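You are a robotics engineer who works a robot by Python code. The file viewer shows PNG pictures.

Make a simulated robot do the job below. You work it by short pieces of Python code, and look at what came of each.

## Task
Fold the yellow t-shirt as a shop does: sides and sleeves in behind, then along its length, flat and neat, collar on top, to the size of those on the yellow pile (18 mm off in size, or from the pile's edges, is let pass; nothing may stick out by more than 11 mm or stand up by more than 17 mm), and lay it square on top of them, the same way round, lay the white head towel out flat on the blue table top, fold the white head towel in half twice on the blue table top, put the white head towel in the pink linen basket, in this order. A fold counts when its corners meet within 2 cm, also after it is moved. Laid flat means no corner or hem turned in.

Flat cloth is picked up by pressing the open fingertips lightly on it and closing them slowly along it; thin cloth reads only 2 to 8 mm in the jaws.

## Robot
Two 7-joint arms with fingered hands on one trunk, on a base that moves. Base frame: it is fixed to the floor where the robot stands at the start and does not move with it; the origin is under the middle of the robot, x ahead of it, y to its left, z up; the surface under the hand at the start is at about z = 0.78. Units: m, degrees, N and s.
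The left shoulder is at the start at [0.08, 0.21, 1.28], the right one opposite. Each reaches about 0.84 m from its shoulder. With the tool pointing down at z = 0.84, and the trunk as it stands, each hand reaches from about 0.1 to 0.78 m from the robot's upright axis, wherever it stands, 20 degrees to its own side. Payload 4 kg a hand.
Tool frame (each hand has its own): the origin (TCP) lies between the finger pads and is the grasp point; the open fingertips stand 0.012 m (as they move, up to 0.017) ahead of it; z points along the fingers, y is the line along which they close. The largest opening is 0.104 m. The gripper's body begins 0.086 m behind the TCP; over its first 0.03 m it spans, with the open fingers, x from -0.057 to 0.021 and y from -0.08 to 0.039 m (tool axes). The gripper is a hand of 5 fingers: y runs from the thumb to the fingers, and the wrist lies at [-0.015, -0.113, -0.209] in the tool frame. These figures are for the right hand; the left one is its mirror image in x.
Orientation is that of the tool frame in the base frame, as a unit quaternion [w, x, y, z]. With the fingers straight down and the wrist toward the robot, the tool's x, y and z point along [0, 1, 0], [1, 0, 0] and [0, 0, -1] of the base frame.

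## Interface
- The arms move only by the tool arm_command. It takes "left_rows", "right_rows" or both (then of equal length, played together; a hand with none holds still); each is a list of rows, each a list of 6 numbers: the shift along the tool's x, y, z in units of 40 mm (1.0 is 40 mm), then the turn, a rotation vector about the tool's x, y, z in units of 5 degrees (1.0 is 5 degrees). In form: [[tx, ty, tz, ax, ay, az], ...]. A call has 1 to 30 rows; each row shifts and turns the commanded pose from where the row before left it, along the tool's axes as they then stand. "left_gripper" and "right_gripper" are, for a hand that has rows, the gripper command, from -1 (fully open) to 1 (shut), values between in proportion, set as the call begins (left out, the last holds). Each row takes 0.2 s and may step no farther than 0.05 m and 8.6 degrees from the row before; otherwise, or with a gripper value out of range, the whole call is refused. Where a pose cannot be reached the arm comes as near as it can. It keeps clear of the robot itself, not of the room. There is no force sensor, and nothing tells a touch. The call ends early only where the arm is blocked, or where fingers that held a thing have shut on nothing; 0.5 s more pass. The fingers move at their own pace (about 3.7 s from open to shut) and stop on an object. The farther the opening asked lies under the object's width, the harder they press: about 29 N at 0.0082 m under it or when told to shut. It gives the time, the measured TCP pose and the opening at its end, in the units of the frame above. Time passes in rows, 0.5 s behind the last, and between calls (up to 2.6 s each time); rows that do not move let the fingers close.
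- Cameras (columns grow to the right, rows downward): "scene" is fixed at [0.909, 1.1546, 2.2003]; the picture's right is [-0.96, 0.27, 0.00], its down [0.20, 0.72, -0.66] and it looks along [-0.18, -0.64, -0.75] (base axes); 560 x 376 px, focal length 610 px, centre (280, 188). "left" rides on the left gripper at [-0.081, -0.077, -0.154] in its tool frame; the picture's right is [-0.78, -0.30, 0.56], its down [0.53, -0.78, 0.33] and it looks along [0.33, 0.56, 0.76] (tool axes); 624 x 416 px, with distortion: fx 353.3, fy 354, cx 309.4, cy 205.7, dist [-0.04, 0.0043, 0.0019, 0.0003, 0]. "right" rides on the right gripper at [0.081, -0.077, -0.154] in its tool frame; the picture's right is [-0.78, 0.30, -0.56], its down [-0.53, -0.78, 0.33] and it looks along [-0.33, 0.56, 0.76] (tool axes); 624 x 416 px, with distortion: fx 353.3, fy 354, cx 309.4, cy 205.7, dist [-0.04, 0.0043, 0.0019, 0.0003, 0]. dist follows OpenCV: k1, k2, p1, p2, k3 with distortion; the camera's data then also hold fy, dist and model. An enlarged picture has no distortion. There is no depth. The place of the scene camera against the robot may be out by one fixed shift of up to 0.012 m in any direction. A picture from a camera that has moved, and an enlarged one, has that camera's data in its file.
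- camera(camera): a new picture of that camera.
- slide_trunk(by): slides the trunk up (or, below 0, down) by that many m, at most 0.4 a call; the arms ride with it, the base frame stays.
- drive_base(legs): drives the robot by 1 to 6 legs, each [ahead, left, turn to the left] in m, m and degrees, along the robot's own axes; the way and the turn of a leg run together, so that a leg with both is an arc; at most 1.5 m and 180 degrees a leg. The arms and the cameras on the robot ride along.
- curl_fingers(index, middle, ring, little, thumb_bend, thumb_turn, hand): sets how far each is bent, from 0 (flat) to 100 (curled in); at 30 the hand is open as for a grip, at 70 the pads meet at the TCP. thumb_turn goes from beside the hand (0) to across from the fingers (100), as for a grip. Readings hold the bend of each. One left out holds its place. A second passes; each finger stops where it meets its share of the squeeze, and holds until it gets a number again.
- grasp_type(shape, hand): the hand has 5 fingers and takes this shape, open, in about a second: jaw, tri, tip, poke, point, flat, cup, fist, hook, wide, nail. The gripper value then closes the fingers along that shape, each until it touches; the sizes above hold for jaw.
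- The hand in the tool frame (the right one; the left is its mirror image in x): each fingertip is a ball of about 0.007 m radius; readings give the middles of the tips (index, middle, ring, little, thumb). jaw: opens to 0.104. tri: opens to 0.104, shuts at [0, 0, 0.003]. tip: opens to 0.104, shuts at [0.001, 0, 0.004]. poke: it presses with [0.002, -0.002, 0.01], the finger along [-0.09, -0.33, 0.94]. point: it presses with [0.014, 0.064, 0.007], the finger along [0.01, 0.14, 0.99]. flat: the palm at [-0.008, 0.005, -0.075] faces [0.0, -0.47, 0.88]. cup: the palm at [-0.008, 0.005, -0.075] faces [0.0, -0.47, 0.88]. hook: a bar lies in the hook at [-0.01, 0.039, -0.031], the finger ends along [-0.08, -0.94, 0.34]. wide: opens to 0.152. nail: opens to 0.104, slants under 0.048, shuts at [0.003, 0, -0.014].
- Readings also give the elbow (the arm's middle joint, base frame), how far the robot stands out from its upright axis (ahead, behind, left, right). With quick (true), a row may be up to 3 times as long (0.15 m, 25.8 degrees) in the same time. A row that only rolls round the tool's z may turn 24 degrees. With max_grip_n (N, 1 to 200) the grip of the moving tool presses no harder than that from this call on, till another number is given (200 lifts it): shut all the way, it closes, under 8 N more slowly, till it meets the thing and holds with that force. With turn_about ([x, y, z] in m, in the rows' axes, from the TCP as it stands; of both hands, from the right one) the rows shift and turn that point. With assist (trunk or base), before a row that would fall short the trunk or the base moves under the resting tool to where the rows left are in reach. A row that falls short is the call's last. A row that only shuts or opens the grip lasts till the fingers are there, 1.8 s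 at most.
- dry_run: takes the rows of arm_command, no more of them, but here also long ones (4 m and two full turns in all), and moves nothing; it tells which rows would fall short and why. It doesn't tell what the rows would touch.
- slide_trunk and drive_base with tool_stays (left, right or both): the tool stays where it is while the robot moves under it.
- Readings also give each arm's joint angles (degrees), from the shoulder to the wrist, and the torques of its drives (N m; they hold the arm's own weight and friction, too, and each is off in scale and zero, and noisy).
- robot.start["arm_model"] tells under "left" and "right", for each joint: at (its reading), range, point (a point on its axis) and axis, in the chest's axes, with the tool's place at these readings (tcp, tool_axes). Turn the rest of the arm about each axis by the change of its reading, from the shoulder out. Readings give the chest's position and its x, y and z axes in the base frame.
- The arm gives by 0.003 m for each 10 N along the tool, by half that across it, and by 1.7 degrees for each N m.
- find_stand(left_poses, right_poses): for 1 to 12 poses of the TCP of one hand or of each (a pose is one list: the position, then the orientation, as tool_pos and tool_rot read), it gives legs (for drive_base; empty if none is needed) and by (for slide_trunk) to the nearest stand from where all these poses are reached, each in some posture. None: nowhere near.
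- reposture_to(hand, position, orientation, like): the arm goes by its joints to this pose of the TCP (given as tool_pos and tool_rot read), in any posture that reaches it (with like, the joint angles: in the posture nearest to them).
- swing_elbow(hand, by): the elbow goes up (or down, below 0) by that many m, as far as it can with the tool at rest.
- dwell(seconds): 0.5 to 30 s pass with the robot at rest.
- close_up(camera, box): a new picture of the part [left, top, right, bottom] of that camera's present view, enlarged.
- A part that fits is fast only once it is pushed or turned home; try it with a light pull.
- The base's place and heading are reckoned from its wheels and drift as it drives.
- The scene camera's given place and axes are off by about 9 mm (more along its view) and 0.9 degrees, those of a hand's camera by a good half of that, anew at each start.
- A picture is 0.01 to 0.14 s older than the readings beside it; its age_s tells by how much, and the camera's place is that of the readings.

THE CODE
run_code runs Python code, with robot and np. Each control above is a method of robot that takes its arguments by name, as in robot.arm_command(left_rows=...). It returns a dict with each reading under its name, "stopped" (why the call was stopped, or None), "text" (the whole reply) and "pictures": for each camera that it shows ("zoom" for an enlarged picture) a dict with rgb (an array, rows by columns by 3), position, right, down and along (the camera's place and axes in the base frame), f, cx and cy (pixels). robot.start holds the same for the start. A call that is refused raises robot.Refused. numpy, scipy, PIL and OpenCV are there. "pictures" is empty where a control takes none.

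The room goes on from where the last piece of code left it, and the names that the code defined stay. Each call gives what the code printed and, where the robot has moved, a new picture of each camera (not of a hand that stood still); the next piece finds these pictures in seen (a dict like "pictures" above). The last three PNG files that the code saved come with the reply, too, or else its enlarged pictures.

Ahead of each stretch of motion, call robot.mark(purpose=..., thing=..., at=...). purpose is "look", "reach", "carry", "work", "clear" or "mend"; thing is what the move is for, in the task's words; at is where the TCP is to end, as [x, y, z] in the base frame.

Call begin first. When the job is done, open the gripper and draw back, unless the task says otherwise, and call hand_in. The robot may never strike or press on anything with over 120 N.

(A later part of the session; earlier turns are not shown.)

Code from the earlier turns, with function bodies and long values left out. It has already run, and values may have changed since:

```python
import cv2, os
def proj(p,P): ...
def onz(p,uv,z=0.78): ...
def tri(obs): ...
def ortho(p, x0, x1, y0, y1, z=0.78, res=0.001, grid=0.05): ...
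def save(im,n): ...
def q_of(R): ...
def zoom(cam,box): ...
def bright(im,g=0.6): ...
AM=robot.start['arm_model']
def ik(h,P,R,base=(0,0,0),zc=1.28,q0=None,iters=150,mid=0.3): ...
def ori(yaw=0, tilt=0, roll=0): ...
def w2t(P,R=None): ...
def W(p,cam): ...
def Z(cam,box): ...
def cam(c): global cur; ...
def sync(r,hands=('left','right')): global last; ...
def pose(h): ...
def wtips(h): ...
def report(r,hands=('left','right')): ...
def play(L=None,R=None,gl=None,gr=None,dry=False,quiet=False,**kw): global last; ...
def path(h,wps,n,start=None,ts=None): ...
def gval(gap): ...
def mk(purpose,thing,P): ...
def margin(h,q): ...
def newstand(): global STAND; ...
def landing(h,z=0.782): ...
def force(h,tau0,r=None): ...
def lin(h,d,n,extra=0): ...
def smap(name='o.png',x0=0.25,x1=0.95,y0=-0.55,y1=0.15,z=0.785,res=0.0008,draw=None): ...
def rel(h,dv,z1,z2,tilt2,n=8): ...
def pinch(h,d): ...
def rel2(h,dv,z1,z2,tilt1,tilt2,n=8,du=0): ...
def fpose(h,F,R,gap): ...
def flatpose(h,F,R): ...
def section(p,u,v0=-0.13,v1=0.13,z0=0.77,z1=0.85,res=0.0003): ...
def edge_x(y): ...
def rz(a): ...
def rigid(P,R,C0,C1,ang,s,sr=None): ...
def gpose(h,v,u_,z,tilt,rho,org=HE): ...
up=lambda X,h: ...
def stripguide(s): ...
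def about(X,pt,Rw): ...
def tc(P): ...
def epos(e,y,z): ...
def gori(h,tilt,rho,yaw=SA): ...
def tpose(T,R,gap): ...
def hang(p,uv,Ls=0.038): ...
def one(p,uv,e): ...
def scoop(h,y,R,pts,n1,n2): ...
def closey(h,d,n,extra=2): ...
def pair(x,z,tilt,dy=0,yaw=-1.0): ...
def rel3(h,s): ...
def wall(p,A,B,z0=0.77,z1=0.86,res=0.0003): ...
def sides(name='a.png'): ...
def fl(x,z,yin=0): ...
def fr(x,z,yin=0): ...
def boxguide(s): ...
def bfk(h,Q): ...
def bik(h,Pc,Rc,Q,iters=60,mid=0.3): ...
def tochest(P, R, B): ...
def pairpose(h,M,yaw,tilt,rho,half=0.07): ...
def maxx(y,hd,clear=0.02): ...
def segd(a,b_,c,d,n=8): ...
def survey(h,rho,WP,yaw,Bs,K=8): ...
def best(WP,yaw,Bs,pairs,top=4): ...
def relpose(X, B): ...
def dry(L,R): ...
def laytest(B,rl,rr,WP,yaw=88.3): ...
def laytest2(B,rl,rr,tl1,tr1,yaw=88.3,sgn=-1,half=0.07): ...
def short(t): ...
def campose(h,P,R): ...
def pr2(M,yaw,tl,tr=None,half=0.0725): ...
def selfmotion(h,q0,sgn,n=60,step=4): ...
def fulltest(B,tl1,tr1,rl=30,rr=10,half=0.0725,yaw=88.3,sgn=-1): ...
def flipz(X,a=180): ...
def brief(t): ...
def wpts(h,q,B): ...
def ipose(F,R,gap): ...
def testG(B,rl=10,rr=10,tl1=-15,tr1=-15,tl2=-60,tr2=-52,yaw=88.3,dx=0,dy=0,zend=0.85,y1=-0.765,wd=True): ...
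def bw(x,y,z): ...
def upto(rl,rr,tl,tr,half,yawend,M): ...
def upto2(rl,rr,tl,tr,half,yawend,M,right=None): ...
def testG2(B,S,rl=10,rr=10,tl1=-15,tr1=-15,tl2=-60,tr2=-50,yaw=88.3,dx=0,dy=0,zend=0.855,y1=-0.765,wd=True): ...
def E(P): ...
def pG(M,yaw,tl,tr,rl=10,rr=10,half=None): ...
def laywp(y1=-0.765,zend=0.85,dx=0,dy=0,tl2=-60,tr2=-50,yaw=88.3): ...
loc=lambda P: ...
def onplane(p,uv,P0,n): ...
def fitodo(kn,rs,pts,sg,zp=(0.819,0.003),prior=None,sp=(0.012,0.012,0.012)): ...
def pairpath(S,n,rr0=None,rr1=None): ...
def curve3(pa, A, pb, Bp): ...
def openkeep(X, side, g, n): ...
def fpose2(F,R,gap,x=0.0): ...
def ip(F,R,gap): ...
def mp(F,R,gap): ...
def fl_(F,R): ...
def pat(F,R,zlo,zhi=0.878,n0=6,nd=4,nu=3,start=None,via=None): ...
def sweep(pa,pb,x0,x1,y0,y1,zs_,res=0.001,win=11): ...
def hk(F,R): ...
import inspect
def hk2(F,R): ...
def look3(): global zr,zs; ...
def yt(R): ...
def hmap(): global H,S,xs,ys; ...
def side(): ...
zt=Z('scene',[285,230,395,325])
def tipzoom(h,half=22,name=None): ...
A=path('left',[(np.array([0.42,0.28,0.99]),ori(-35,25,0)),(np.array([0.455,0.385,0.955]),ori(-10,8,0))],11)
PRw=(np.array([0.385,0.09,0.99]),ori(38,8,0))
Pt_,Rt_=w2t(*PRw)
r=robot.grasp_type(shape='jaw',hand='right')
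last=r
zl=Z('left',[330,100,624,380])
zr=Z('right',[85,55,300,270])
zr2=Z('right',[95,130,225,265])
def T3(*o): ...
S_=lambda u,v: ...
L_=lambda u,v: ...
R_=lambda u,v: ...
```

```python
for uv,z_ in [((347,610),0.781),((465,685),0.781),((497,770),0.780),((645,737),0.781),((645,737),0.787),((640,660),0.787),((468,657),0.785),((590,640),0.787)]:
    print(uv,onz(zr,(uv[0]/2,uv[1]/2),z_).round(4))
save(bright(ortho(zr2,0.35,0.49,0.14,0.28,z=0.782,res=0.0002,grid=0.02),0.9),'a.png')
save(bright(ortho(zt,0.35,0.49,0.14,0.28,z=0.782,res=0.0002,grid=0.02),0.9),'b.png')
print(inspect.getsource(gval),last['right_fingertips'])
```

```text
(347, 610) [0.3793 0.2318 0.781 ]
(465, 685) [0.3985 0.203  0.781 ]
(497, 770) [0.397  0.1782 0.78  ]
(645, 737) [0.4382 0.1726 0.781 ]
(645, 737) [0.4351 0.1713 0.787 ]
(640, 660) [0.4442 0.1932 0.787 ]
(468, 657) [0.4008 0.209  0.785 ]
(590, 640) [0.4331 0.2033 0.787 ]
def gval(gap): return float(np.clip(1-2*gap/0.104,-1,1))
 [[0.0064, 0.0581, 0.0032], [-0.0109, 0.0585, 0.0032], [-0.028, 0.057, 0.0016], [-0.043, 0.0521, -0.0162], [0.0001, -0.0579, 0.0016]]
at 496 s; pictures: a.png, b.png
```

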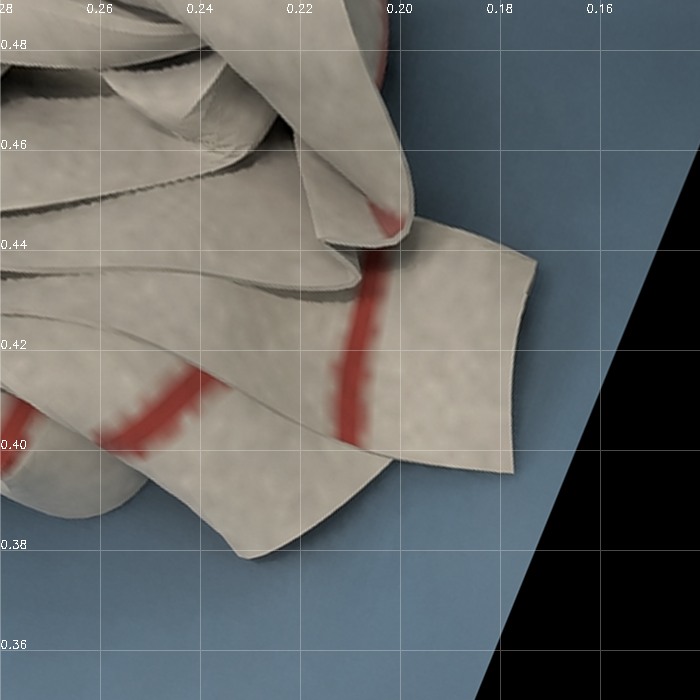

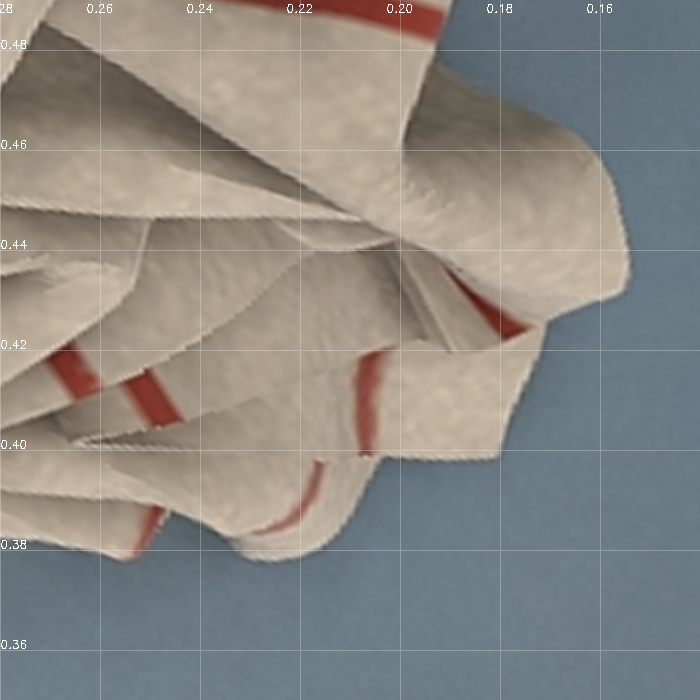

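```python
Rg=ori(78,3,-10); print(Rg.apply([-0.04,0,0]))
Rg=ori(78,3,10) if ori(78,3,10).apply([-1,0,0])[2]>0 else ori(78,3,-10); print(Rg.apply([-0.04,0,0]))
GAP=0.036
def itip(F,R,gap,h='right'): return (np.array(F)-R.apply([0.004 if h=='right' else -0.004,gap/2+0.007,0.005]),R)
Xg=itip((0.410,0.217,0.7885),Rg,GAP); print(Xg[0],Xg[0]+Rg.apply([0,-GAP/2-0.007,0.005]))
A=path('right',[(np.array([0.395,0.16,0.89]),ori(66,5,-5)),up(Xg,0.028) if False else (Xg[0]+[0,0,0.028],Rg)],12)
print(dry(None,A+[Xg])[:300])
mk('reach','white head towel',Xg[0])
r=robot.grasp_type(shape='tip',hand='right'); last=r
r=play(None,A,gr=gval(GAP)); print(r['right_fingertips'],wtips('right').round(4))
zr2=Z('right',[200,130,440,370]); im=bright(zr2['rgb'],0.9).copy()
T=wtips('right')
for t_ in (T[0],T[4]):
    u=proj(zr2,np.array([t_[0],t_[1],0.782])); cv2.circle(im,tuple(int(round(v)) for v in u),4,(0,255,0),-1)
save(cv2.resize(im,None,fx=1.6,fy=1.6),'a.png')
```

```text
[ 0.03845591 -0.0085457   0.00693641]
[ 0.03845591 -0.0085457   0.00693641]
[0.40775207 0.1916537  0.79280253] [0.40346425 0.16730508 0.78657684]
every row is in reach
t 502.4 stopped None base [0.0043, 0.2094, -2.2] chest z 1.2792
right [0.4066 0.1918 0.8203] err mm [-1.2  0.2 -0.5] deg 0.1 gap 0.0362 q [44, 45, -109, 92, 51, -38, -28] elb [ 0.21 -0.18  1.07]
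[[-0.0004, 0.0255, 0.0038], [-0.0093, -0.0042, -0.0471], [-0.0243, -0.0072, -0.0555], [-0.0358, -0.0078, -0.0615], [-0.0006, -0.0259, 0.0038]] [[0.4129 0.2167 0.818 ]
 [0.4062 0.185  0.868 ]
 [0.4185 0.1787 0.8787]
 [0.4283 0.1756 0.8865]
 [0.4024 0.1664 0.8153]]
at 502 s; pictures: scene, right, a.png
```

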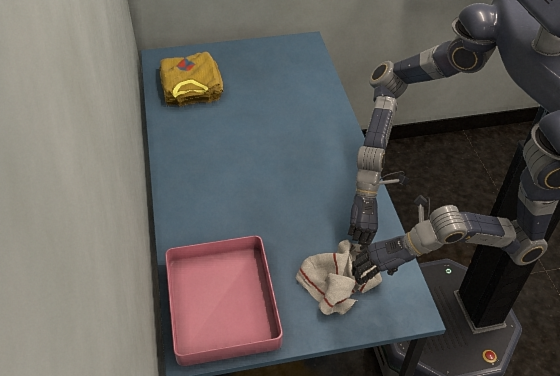

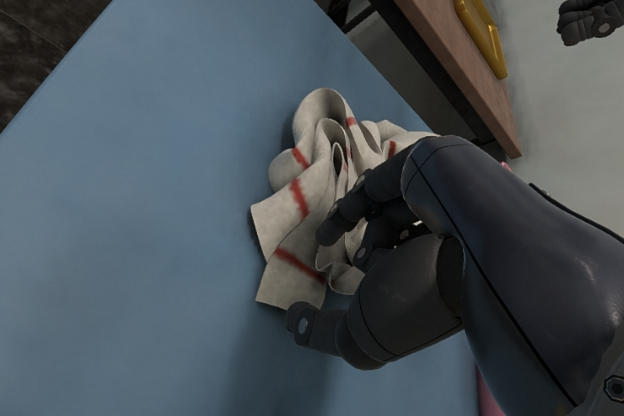

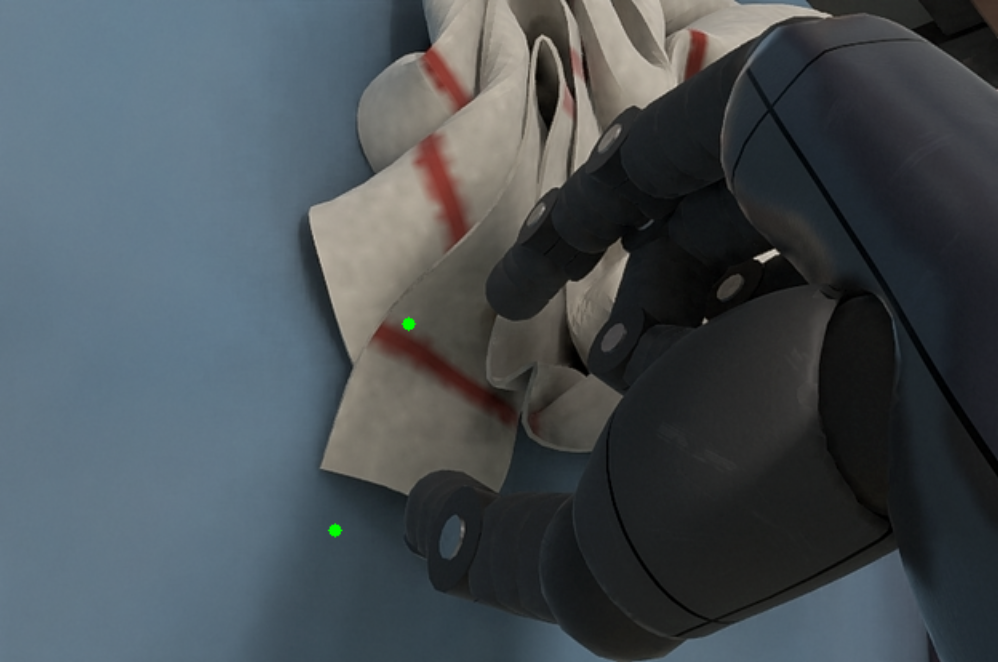

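```python
GAP=0.030
def itip(F,R,gap): return (np.array(F)-R.apply([0,gap/2+0.0075,0.0038]),R)
Xg=itip((0.411,0.219,0.7875),Rg,GAP); print(Xg[0],Xg[0]+Rg.apply([0,-GAP/2-0.0075,0.0038]))
mk('reach','white head towel',Xg[0])
tau0=last['right_joint torques']
r=play(None,path('right',[Xg],4),gr=gval(GAP)); print(wtips('right')[[0,4]].round(4),force('right',tau0).round(1))
d=rz(78).apply([0.012,0,0])
r=play(None,pinch('right',d),gr=1.0)
P,R=pose('right'); mk('carry','white head towel',P+[0,0,0.035])
r=play(None,path('right',[(P+[-0.004,0.004,0.035],R)],4))
zr2=Z('right',[200,130,440,370]); save(cv2.resize(bright(zr2['rgb'],0.8),None,fx=1.6,fy=1.6),'a.png')
```

```text
[0.40564223 0.19696746 0.79005958] [0.4016568  0.17504368 0.78514488]
t 503.6 stopped None base [0.0043, 0.2093, -2.2] chest z 1.2793
right [0.4045 0.1969 0.7925] err mm [-1.1 -0.1  2.4] deg 0.1 gap 0.0304 q [43, 42, -110, 87, 50, -34, -30] elb [ 0.2  -0.17  1.06]
[[0.4109 0.2185 0.7901]
 [0.3997 0.1752 0.7897]] [0.9 0.9 4.5]
t 505.3 stopped None base [0.0043, 0.2094, -2.2] chest z 1.2793
right [0.4073 0.2081 0.7932] err mm [-0.9 -0.6  3.1] deg 0.2 gap 0.0 q [40, 41, -108, 86, 49, -35, -28] elb [ 0.21 -0.16  1.06]
t 506.5 stopped None base [0.0043, 0.2094, -2.2] chest z 1.2792
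right [0.4029 0.2128 0.8249] err mm [-1.2  0.1 -0.2] deg 0.1 gap 0.0 q [41, 42, -106, 92, 47, -40, -24] elb [ 0.21 -0.16  1.06]
at 507 s; pictures: scene, right, a.png
```

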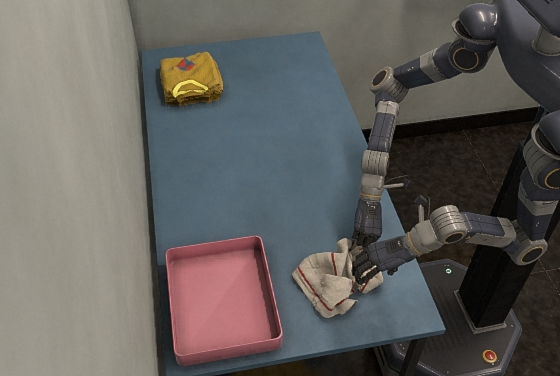

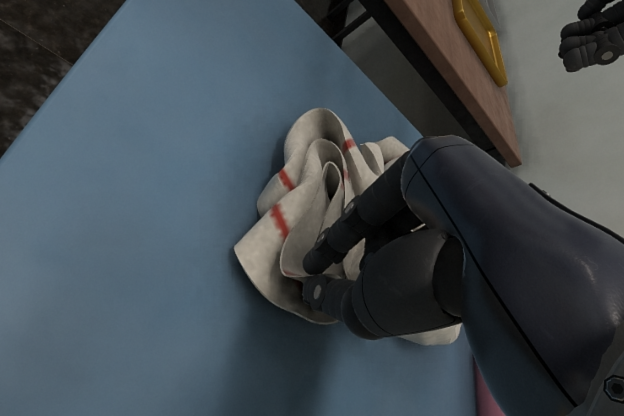

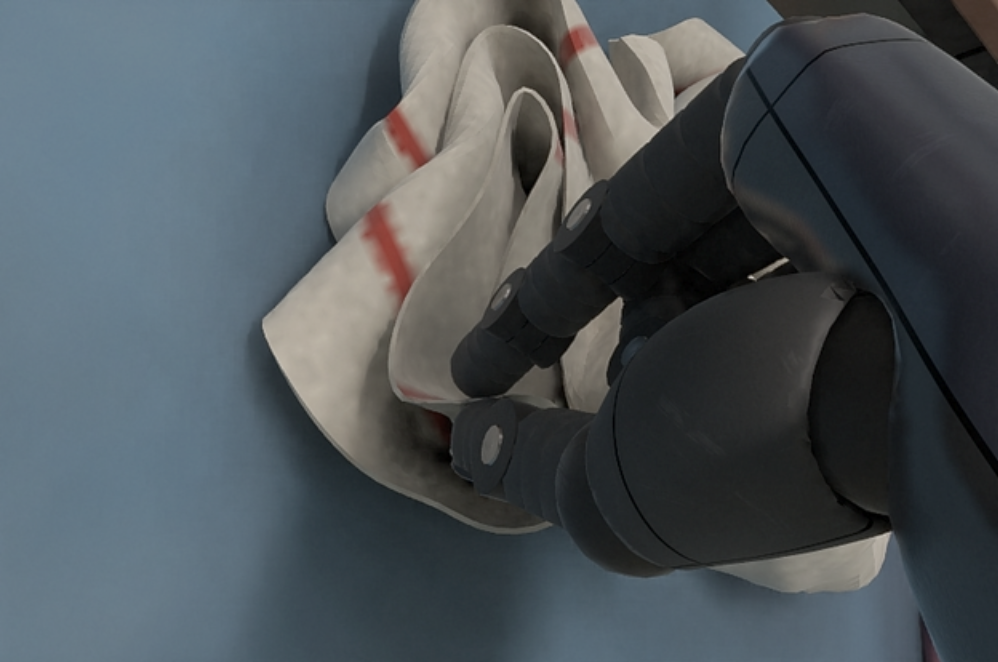

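```python
Rr1=path('right',[(np.array([0.425,0.20,0.97]),ori(72,12,-8)),(np.array([0.48,0.13,1.22]),ori(55,35,0)),(np.array([0.51,0.06,1.46]),ori(40,55,0))],24)
Ll1=path('left',[(np.array([0.44,0.40,0.98]),ori(-30,30,0)),(np.array([0.42,0.36,0.98]),ori(-50,54,0))],14)
Ll1=Ll1+[Ll1[-1]]*10
print(brief(dry(Ll1,Rr1)))
mk('carry','white head towel',Rr1[-1][0])
r=play(Ll1,Rr1)
```

```text
OK
t 512.6 stopped None base [0.0043, 0.2094, -2.2] chest z 1.2796
left [0.42   0.359  0.9799] err mm [ 0.  -1.  -0.1] deg 0.0 gap 0.0691 q [1, -10, 33, 100, 97, -81, -90] elb [0.02 0.4  0.99]
right [0.5098 0.0599 1.4588] err mm [-0.2 -0.1 -1.2] deg 0.1 gap 0.0 q [53, 88, -37, 103, 86, -51, 11] elb [ 0.24 -0.26  1.25]
at 513 s; pictures: scene, right, left
```

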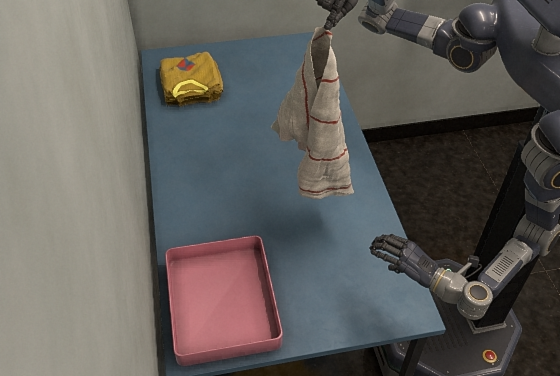

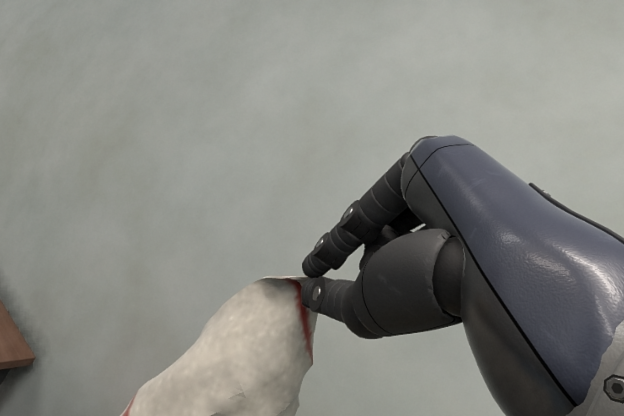

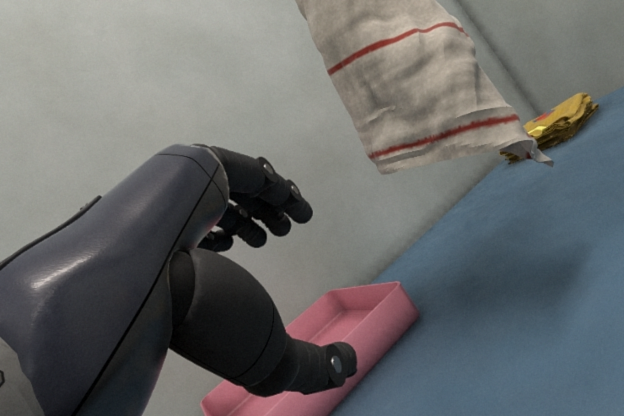

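```python
cam('left');cam('scene')
zt=Z('scene',[250,10,390,215]); zt2=Z('scene',[280,140,375,205]); zl=Z('left',[290,0,580,190])
save(cv2.resize(bright(zt['rgb'],0.8),None,fx=2.2,fy=2.2,interpolation=cv2.INTER_CUBIC),'a.png'); save(cv2.resize(bright(zt2['rgb'],0.8),None,fx=2,fy=2,interpolation=cv2.INTER_CUBIC),'b.png'); save(cv2.resize(bright(zl['rgb'],0.8),None,fx=2,fy=2,interpolation=cv2.INTER_CUBIC),'c.png')
```

```text
at 516 s; pictures: a.png, b.png, c.png
```

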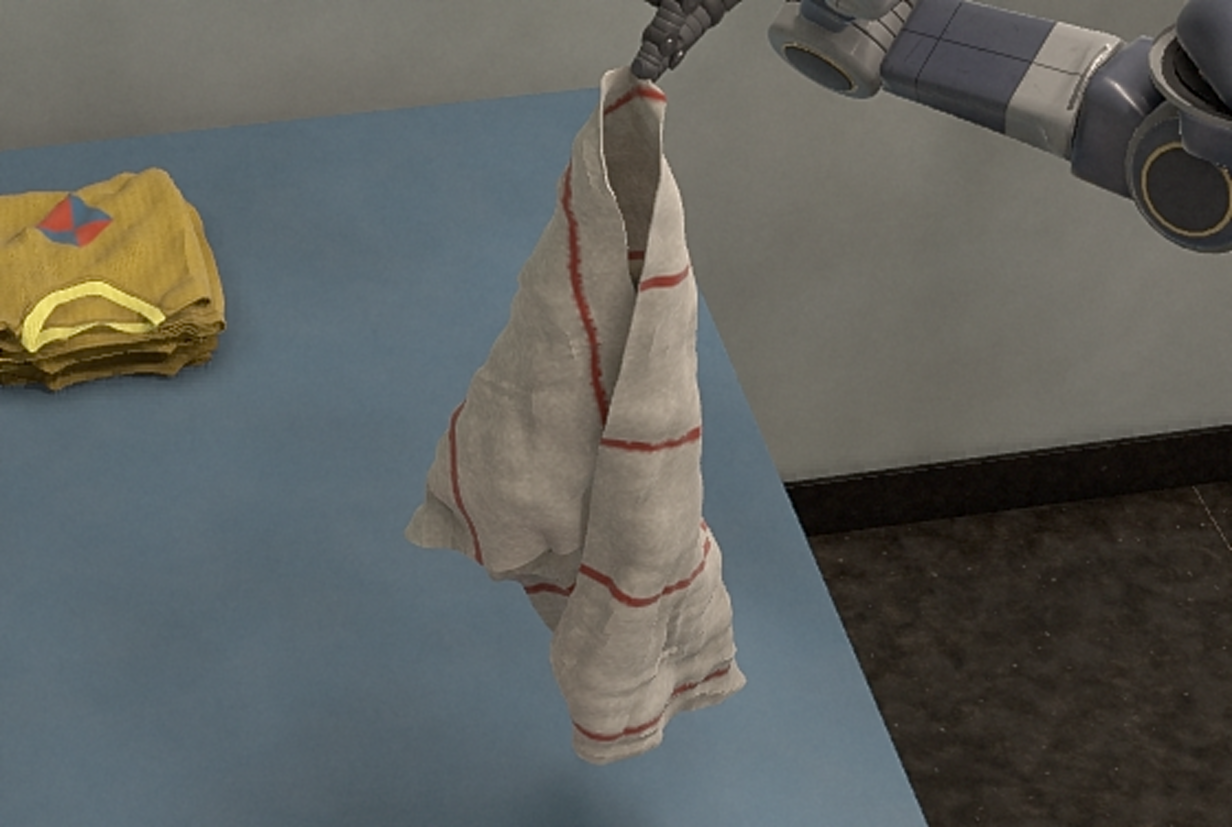

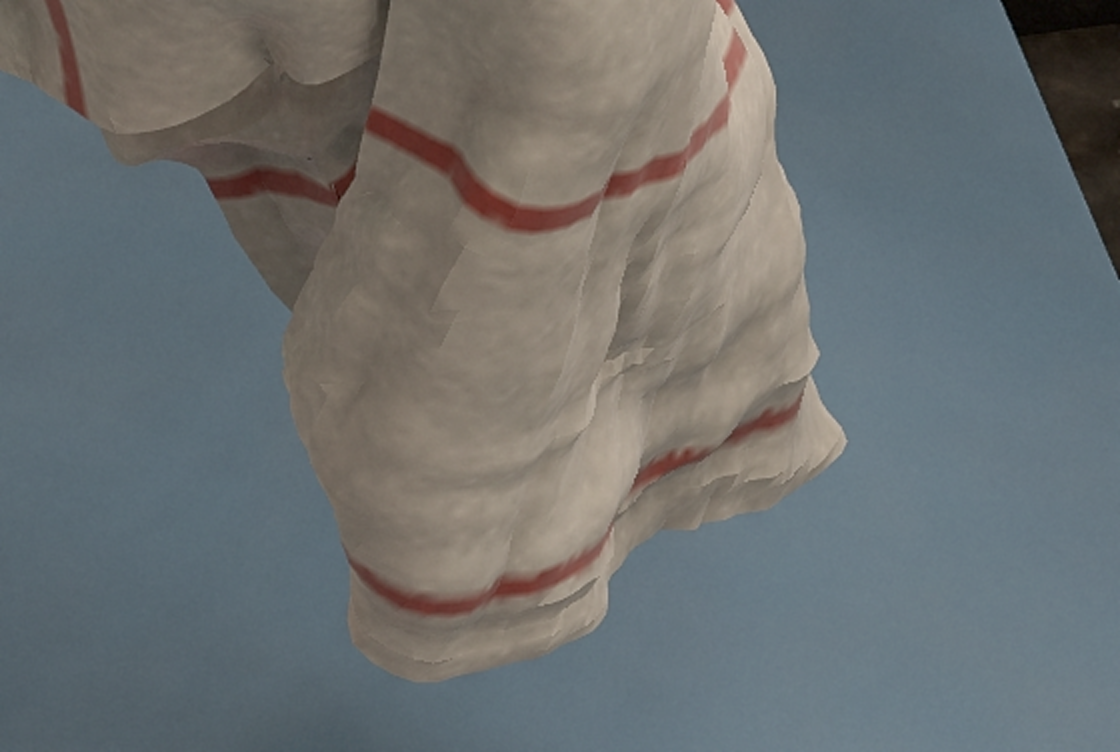

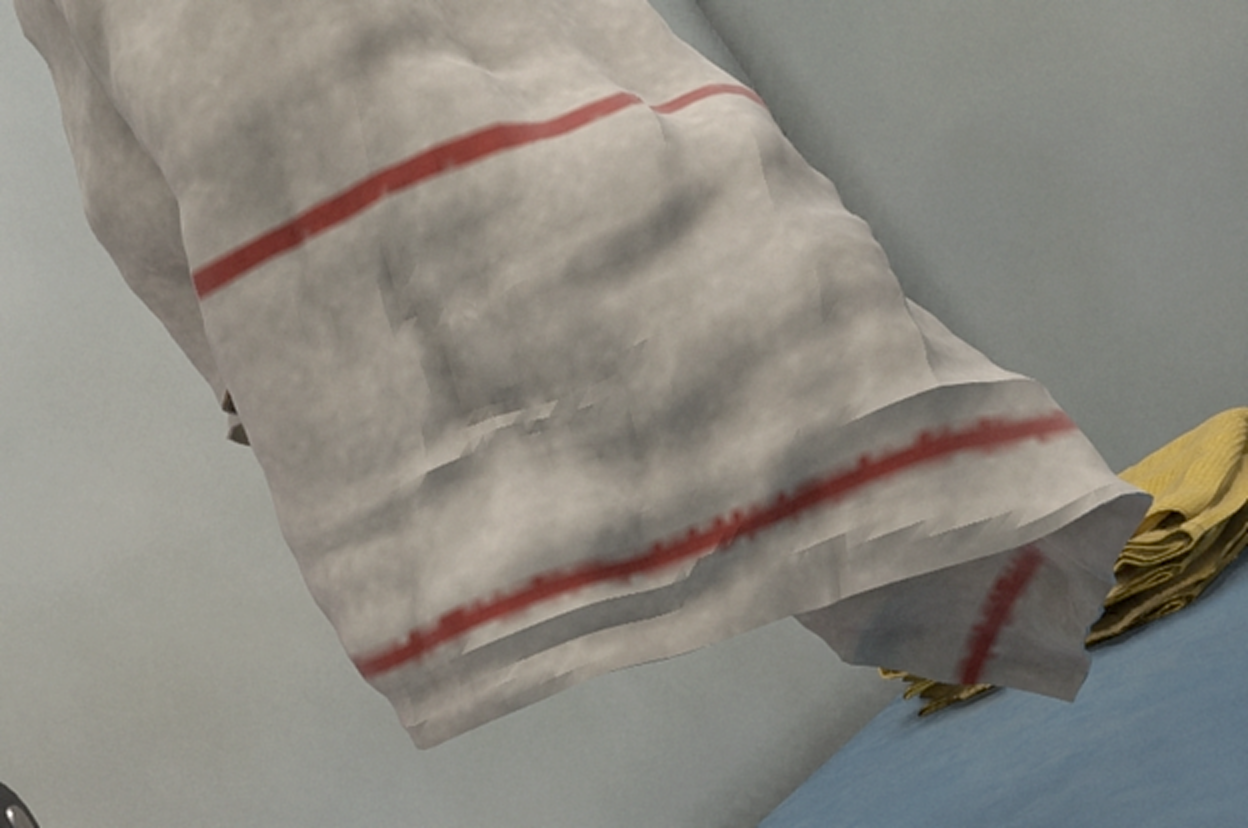

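```python
S2_=lambda u,v:(zt2,(u/2,v/2))
print('s4',T3(L_(196,287),S2_(370,118)))
print('s5',T3(L_(360,668),S2_(347,557)))
for uv in[(352,635),(380,665),(420,682)]: print('corner',uv,T3(L_(425,748),S2_(*uv)))
print('fold',T3(L_(1150,497),S2_(846,440)))
print(curve3(zl,[np.array(u)/2 for u in[(410,642),(470,612),(550,585),(640,560),(740,525),(860,477),(1000,430)]],zt2,np.array([(347,557),(400,597),(450,605),(500,590),(560,572),(610,538),(637,483),(690,457),(740,432),(797,412)])/2))
print(curve3(zl,[np.array(u)/2 for u in[(425,748),(500,712),(600,675),(700,645),(800,615)]],zt2,np.array([(350,620),(355,645),(385,670),(425,682),(500,665),(595,632),(608,590),(650,537),(770,508),(846,445)])/2))
print('s3',onplane(zt,(603/2.2,442/2.2),np.array([0.53,0.13,1.2]),np.array([0,1,0])))
```

```text
s4 (array([0.5467, 0.1137, 1.1371]), array([1.1, 1.1]))
s5 (array([0.5544, 0.1369, 1.0205]), array([0.1, 0.1]))
corner (352, 635) (array([0.5518, 0.1359, 0.9915]), array([0.5, 0.5]))
corner (380, 665) (array([0.5465, 0.1434, 0.9907]), array([1.6, 1.6]))
corner (420, 682) (array([0.5391, 0.1508, 0.9911]), array([1.7, 1.7]))
fold (array([0.4017, 0.0667, 0.9495]), array([2.4, 2.4]))
[(array([0.5187, 0.1522, 1.0178]), 0.0), (array([0.5022, 0.1462, 1.0153]), 0.0001), (array([0.4883, 0.1333, 1.0094]), 0.0001), (array([0.4767, 0.1151, 1.0019]), 0.0), (array([0.4573, 0.1039, 0.9955]), 0.0001), (array([0.4336, 0.0931, 0.9896]), 0.0), (array([0.4177, 0.0757, 0.9773]), 0.0062)]
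[(array([0.5514, 0.1368, 0.9913]), 0.0), (array([0.5098, 0.1494, 0.99  ]), 0.0), (array([0.49  , 0.1348, 0.984 ]), 0.0), (array([0.476 , 0.1159, 0.9763]), 0.0001), (array([0.4579, 0.1038, 0.9695]), 0.0002)]
s3 [0.54343036 0.13       1.25122555]
at 516 s; pictures: none, as the robot has not moved
```

```python
Rr1=path('right',[(np.array([0.52,0.07,1.46]),ori(75,55,0)),(np.array([0.52,0.085,1.46]),ori(110,55,0))],16)
RgL=ori(-47,0,-75); print(RgL.as_matrix().round(2).T)
Ll1=path('left',[(np.array([0.48,0.33,1.0]),ori(-48,28,-38)),(np.array([0.53,0.275,1.02]),RgL)],16)
ex=path('left',[(np.array([0.47,0.145,1.005]),RgL)],6,start=Ll1[-1])
print(dry(Ll1+ex,Rr1+[Rr1[-1]]*6)[:500])
```

```text
[[ 0.19  0.18 -0.97]
 [ 0.68 -0.73 -0.  ]
 [-0.71 -0.66 -0.26]]
every row is in reach
at 518 s; pictures: scene
```

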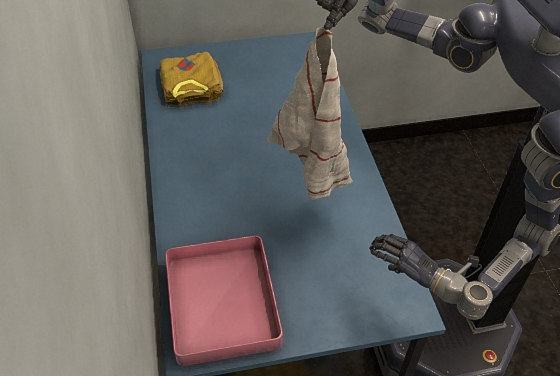

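```python
Rr1=path('right',[(np.array([0.52,0.07,1.46]),ori(75,55,0)),(np.array([0.52,0.085,1.46]),ori(110,55,0))],20)
Ll1=path('left',[(np.array([0.48,0.33,1.0]),ori(-48,28,-38)),(np.array([0.53,0.275,1.02]),RgL)],20)
mk('reach','white head towel',Ll1[-1][0])
r=play(Ll1,Rr1,gl=gval(0.06))
ims=[]
for i in range(4):
    ims.append(np.hstack([cv2.resize(robot.camera(camera='left')['pictures']['left']['rgb'],(564,376)),zoom('scene',[250,10,390,215])['rgb']]))
save(np.vstack(ims[::3]),'a.png')
```

```text
t 523.3 stopped None base [0.0043, 0.2094, -2.2] chest z 1.2797
left [0.5305 0.2739 1.0198] err mm [ 0.5 -1.1 -0.2] deg 0.2 gap 0.0594 q [7, 50, 18, 35, 61, -112, -21] elb [0.31 0.42 1.07]
right [0.5203 0.085  1.4596] err mm [ 0.3 -0.  -0.4] deg 0.1 gap 0.0 q [15, 102, -24, 20, 133, -113, -56] elb [ 0.36 -0.1   1.32]
at 524 s; pictures: scene, right, left, a.png
```

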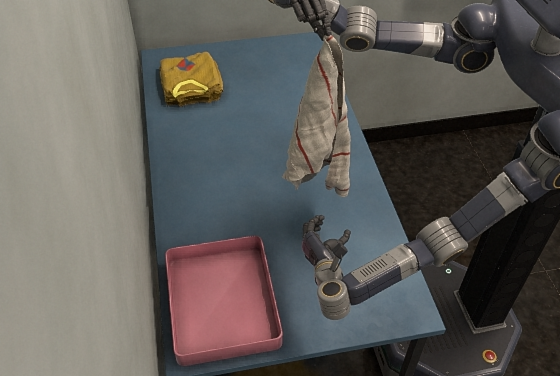

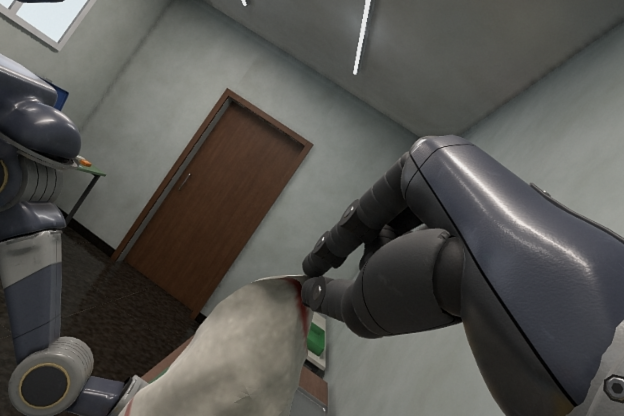

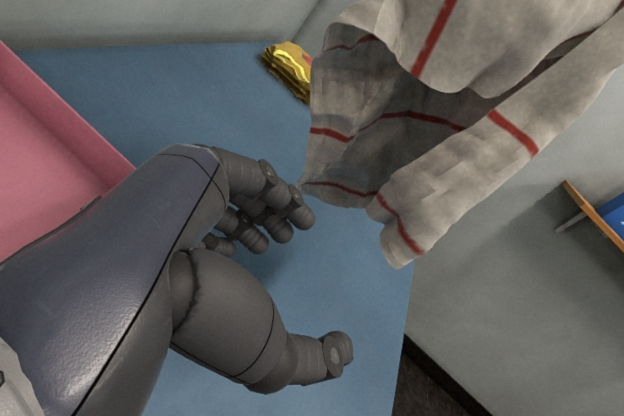

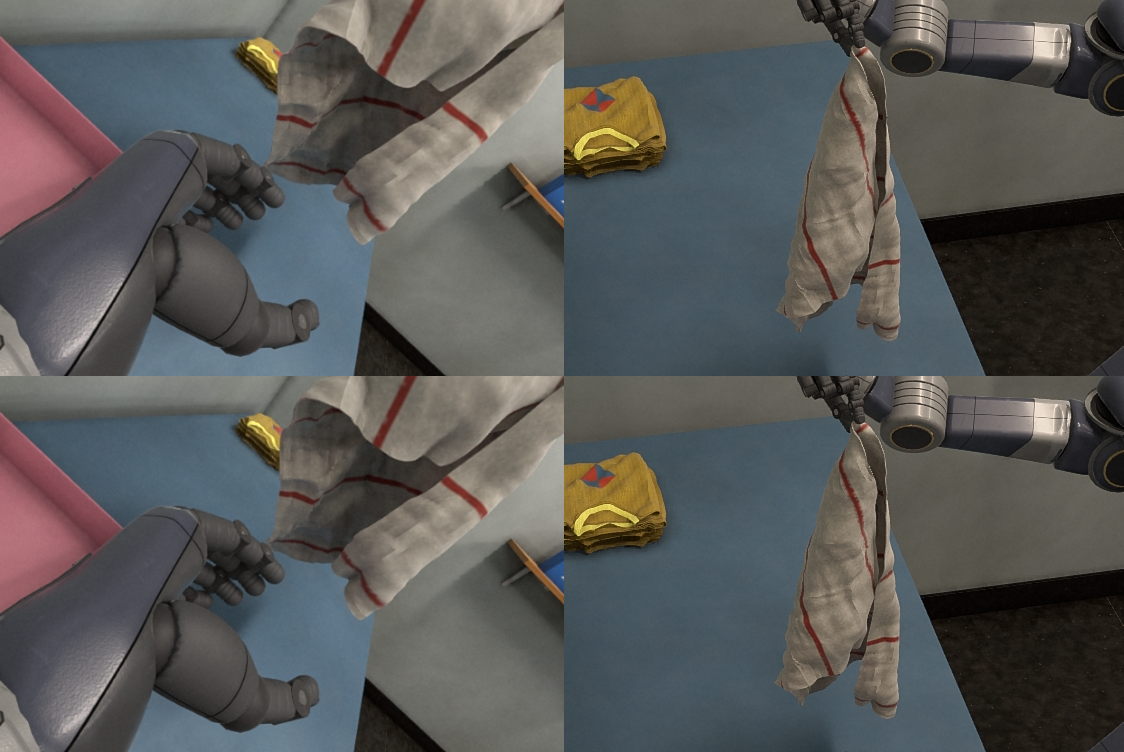

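```python
def look_c():
    global zl,zt2
    r1=robot.close_up(camera='left',box=[320,150,500,290]); zl=W(r1['pictures']['zoom'],'left')
    r2=robot.close_up(camera='scene',box=[290,140,375,205]); zt2=W(r2['pictures']['zoom'],'scene')
    save(cv2.resize(bright(zl['rgb'],0.8),None,fx=2,fy=2,interpolation=cv2.INTER_CUBIC),'c.png'); save(cv2.resize(bright(zt2['rgb'],0.8),None,fx=2,fy=2,interpolation=cv2.INTER_CUBIC),'b.png')
    print(r1['text'][:200])
look_c()
```

```text
2.92 times; it has an f, cx and cy of its own
at 525 s; pictures: c.png, b.png
```

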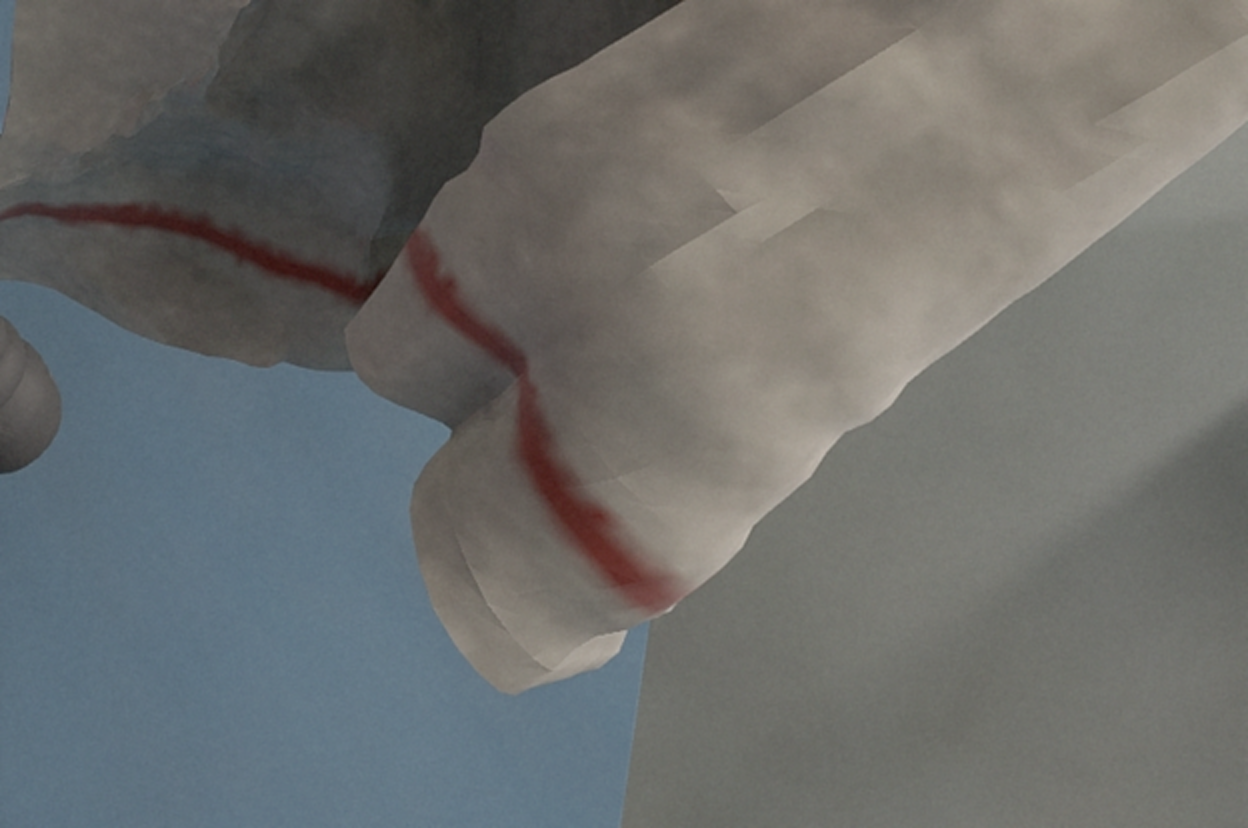

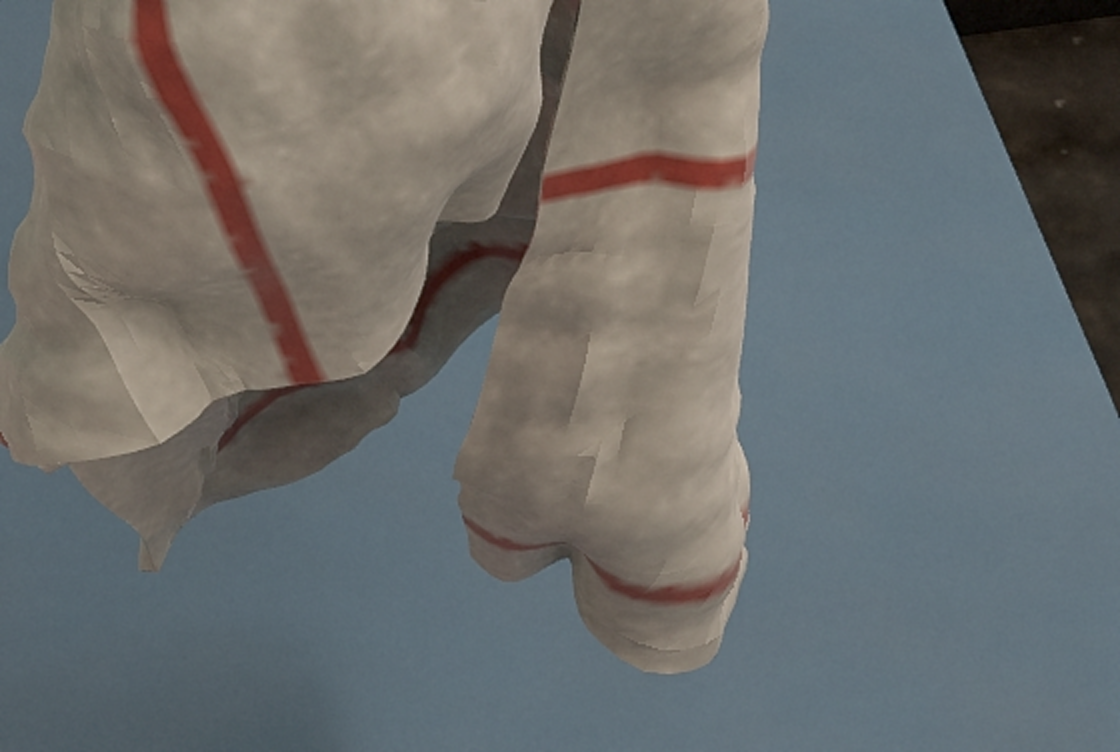

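```python
print('s5',T3(L_(415,235),S2_(463,517)))
print('corner',T3(L_(348,335),S2_(474,556)))
print('dimple',T3(L_(522,365),S2_(572,545)))
print(curve3(zl,[np.array(u)/2 for u in[(440,290),(480,335),(530,440),(570,510),(620,570),(660,597)]],zt2,np.array([(463,517),(490,538),(520,547),(572,545),(600,575),(640,595),(690,597),(725,585),(743,565)])/2))
print(curve3(zl,[np.array(u)/2 for u in[(348,335),(360,378),(450,428),(412,500),(440,620),(512,693)]],zt2,np.array([(470,545),(480,567),(505,582),(540,572),(570,558),(578,615),(620,655),(680,673),(712,660),(730,620)])/2))
zl_old=zl; zt2_old=zt2
look_c()
print(np.abs(zl['rgb'].astype(int)-zl_old['rgb']).mean())
save(np.vstack([np.hstack([zl_old['rgb'],zl['rgb']]),cv2.resize(np.hstack([zt2_old['rgb'],zt2['rgb']]),(1248,419))]),'a.png')
```

```text
s5 (array([0.5147, 0.1408, 1.0276]), array([0., 0.]))
corner (array([0.5086, 0.134 , 1.0055]), array([0., 0.]))
dimple (array([0.4947, 0.1582, 1.0312]), array([0.1, 0.1]))
[(array([0.5085, 0.1506, 1.028 ]), 0.0), (array([0.5009, 0.1547, 1.0288]), 0.0), (array([0.4887, 0.1671, 1.0277]), 0.0), (array([0.4801, 0.174 , 1.0272]), 0.0), (array([0.4697, 0.1751, 1.0262]), 0.0001), (array([0.4628, 0.174 , 1.0267]), 0.0)]
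[(array([0.5079, 0.1311, 1.0041]), 0.0), (array([0.5046, 0.1432, 1.0059]), 0.0), (array([0.4902, 0.1446, 1.0104]), 0.0), (array([0.4898, 0.1583, 1.0044]), 0.0001), (array([0.4776, 0.1711, 0.9999]), 0.0001), (array([0.4638, 0.1737, 1.0004]), 0.0)]
2.92 times; it has an f, cx and cy of its own
1.714975845410628
at 525 s; pictures: c.png, b.png, a.png
```

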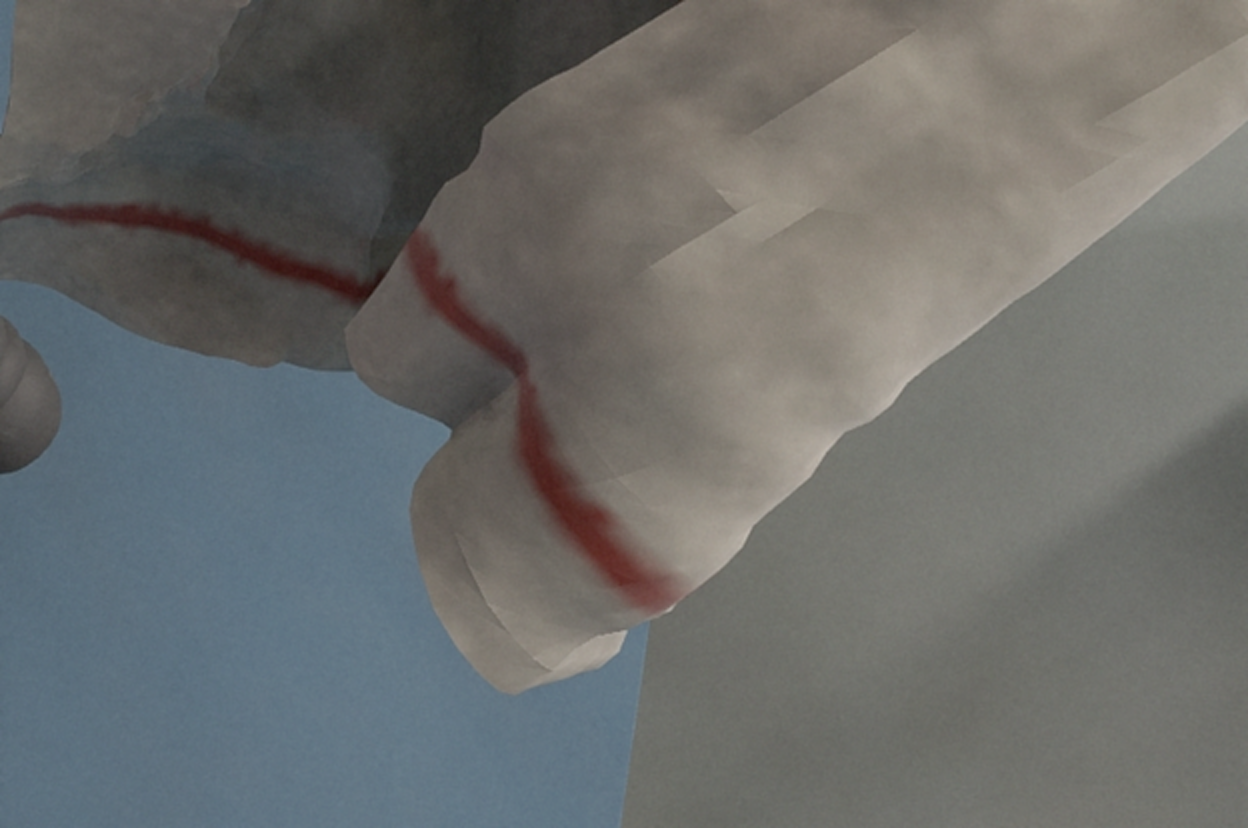

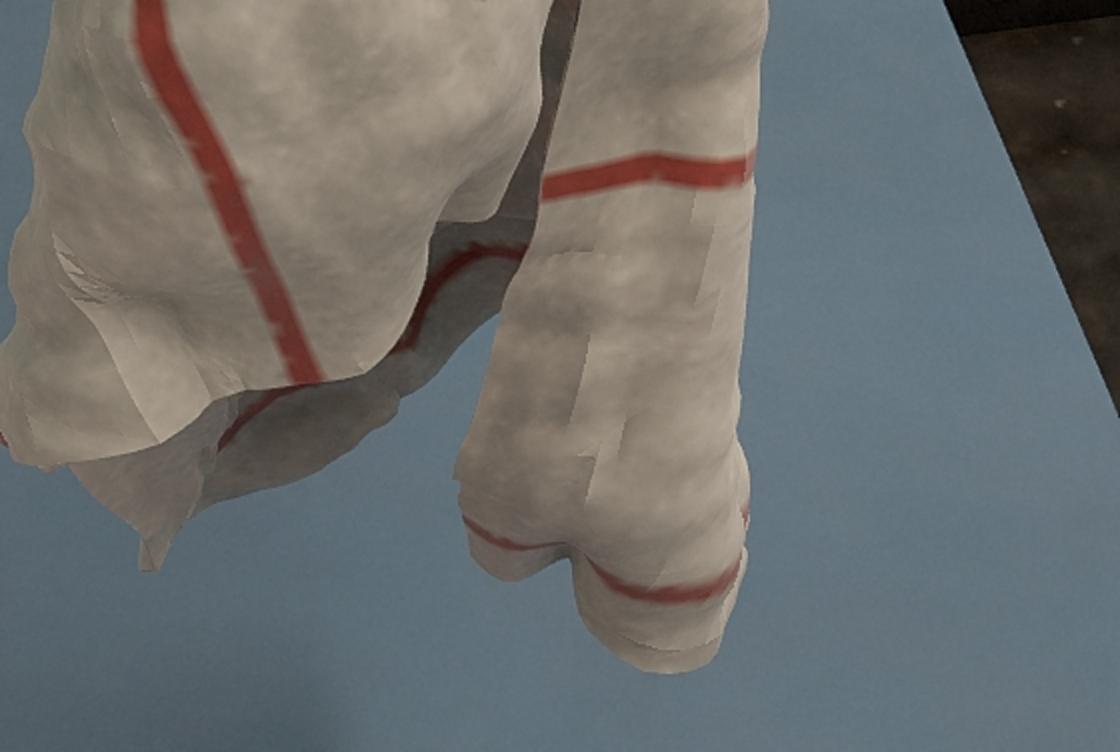

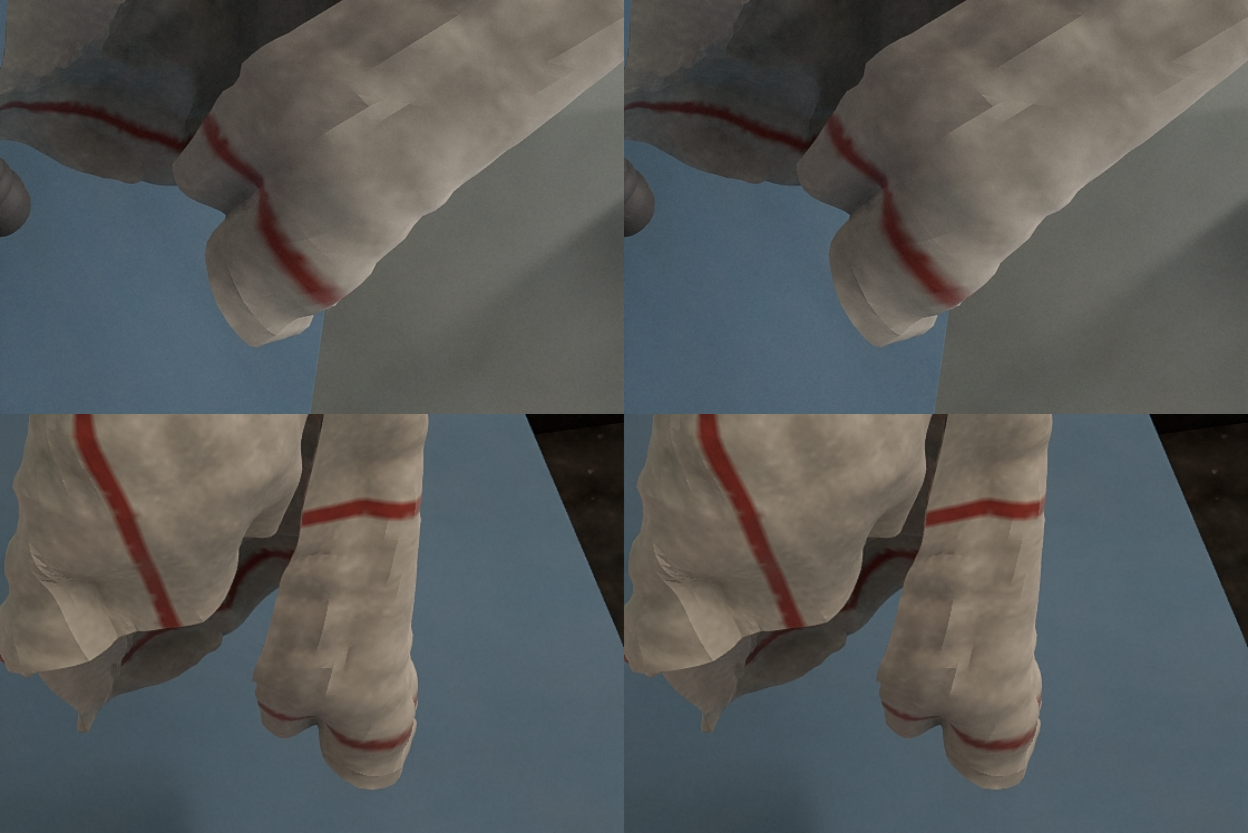

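```python
zlf=cam('left'); ztf=Z('scene',[250,10,390,215])
save(cv2.resize(bright(Z('left',[280,0,624,280])['rgb'],0.7),None,fx=1.8,fy=1.8),'a.png'); zlb=Z('left',[280,0,624,280])
save(cv2.resize(bright(ztf['rgb'],0.8),None,fx=2.2,fy=2.2),'b.png')
print(np.array(AM['left']['range']).round(0).tolist())
b=last['robot x, y, heading']; zc=last['chest position'][2]; qL=np.array(last['left_joint angles'])
for dx in(0,-0.06,-0.12):
  for a_ in(-30,0,20,40):
    row=[]
    for yw in(-60,-75,-90,-105):
        Pt_,Rt_=w2t(np.array([0.502+dx,0.148,1.02]),ori(yw,0,-(90-a_)))
        q,e,ea,el=ik('left',Pt_,Rt_,b,zc,qL,iters=120); row.append('%5.0f%s'%(margin('left',q)[0],'' if e<0.002 and ea<1 else '!'))
    print(dx,a_,row)
```

```text
[[-107.0, 107.0], [-66.0, 124.0], [-147.0, 147.0], [2.0, 147.0], [-164.0, 164.0], [-115.0, 115.0], [-172.0, 172.0]]
0 -30 ['    1!', '    1!', '    1!', '    1!']
0 0 ['    1!', '    1!', '    1!', '    1!']
0 20 ['   22', '    1!', '    1!', '    1!']
0 40 ['   32', '   21', '    1!', '    1!']
-0.06 -30 ['    8', '    1!', '    1!', '    1!']
-0.06 0 ['   20', '    1!', '    1!', '    1!']
-0.06 20 ['   29', '   16', '    1!', '    1!']
-0.06 40 ['   36', '   28', '   17', '    2']
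-0.12 -30 ['   15', '    3', '    1!', '    1!']
-0.12 0 ['   25', '   14', '    1!', '    1!']
-0.12 20 ['   33', '   23', '   12', '    1!']
-0.12 40 ['   39', '   33', '   24', '   15']
at 525 s; pictures: a.png, b.png
```

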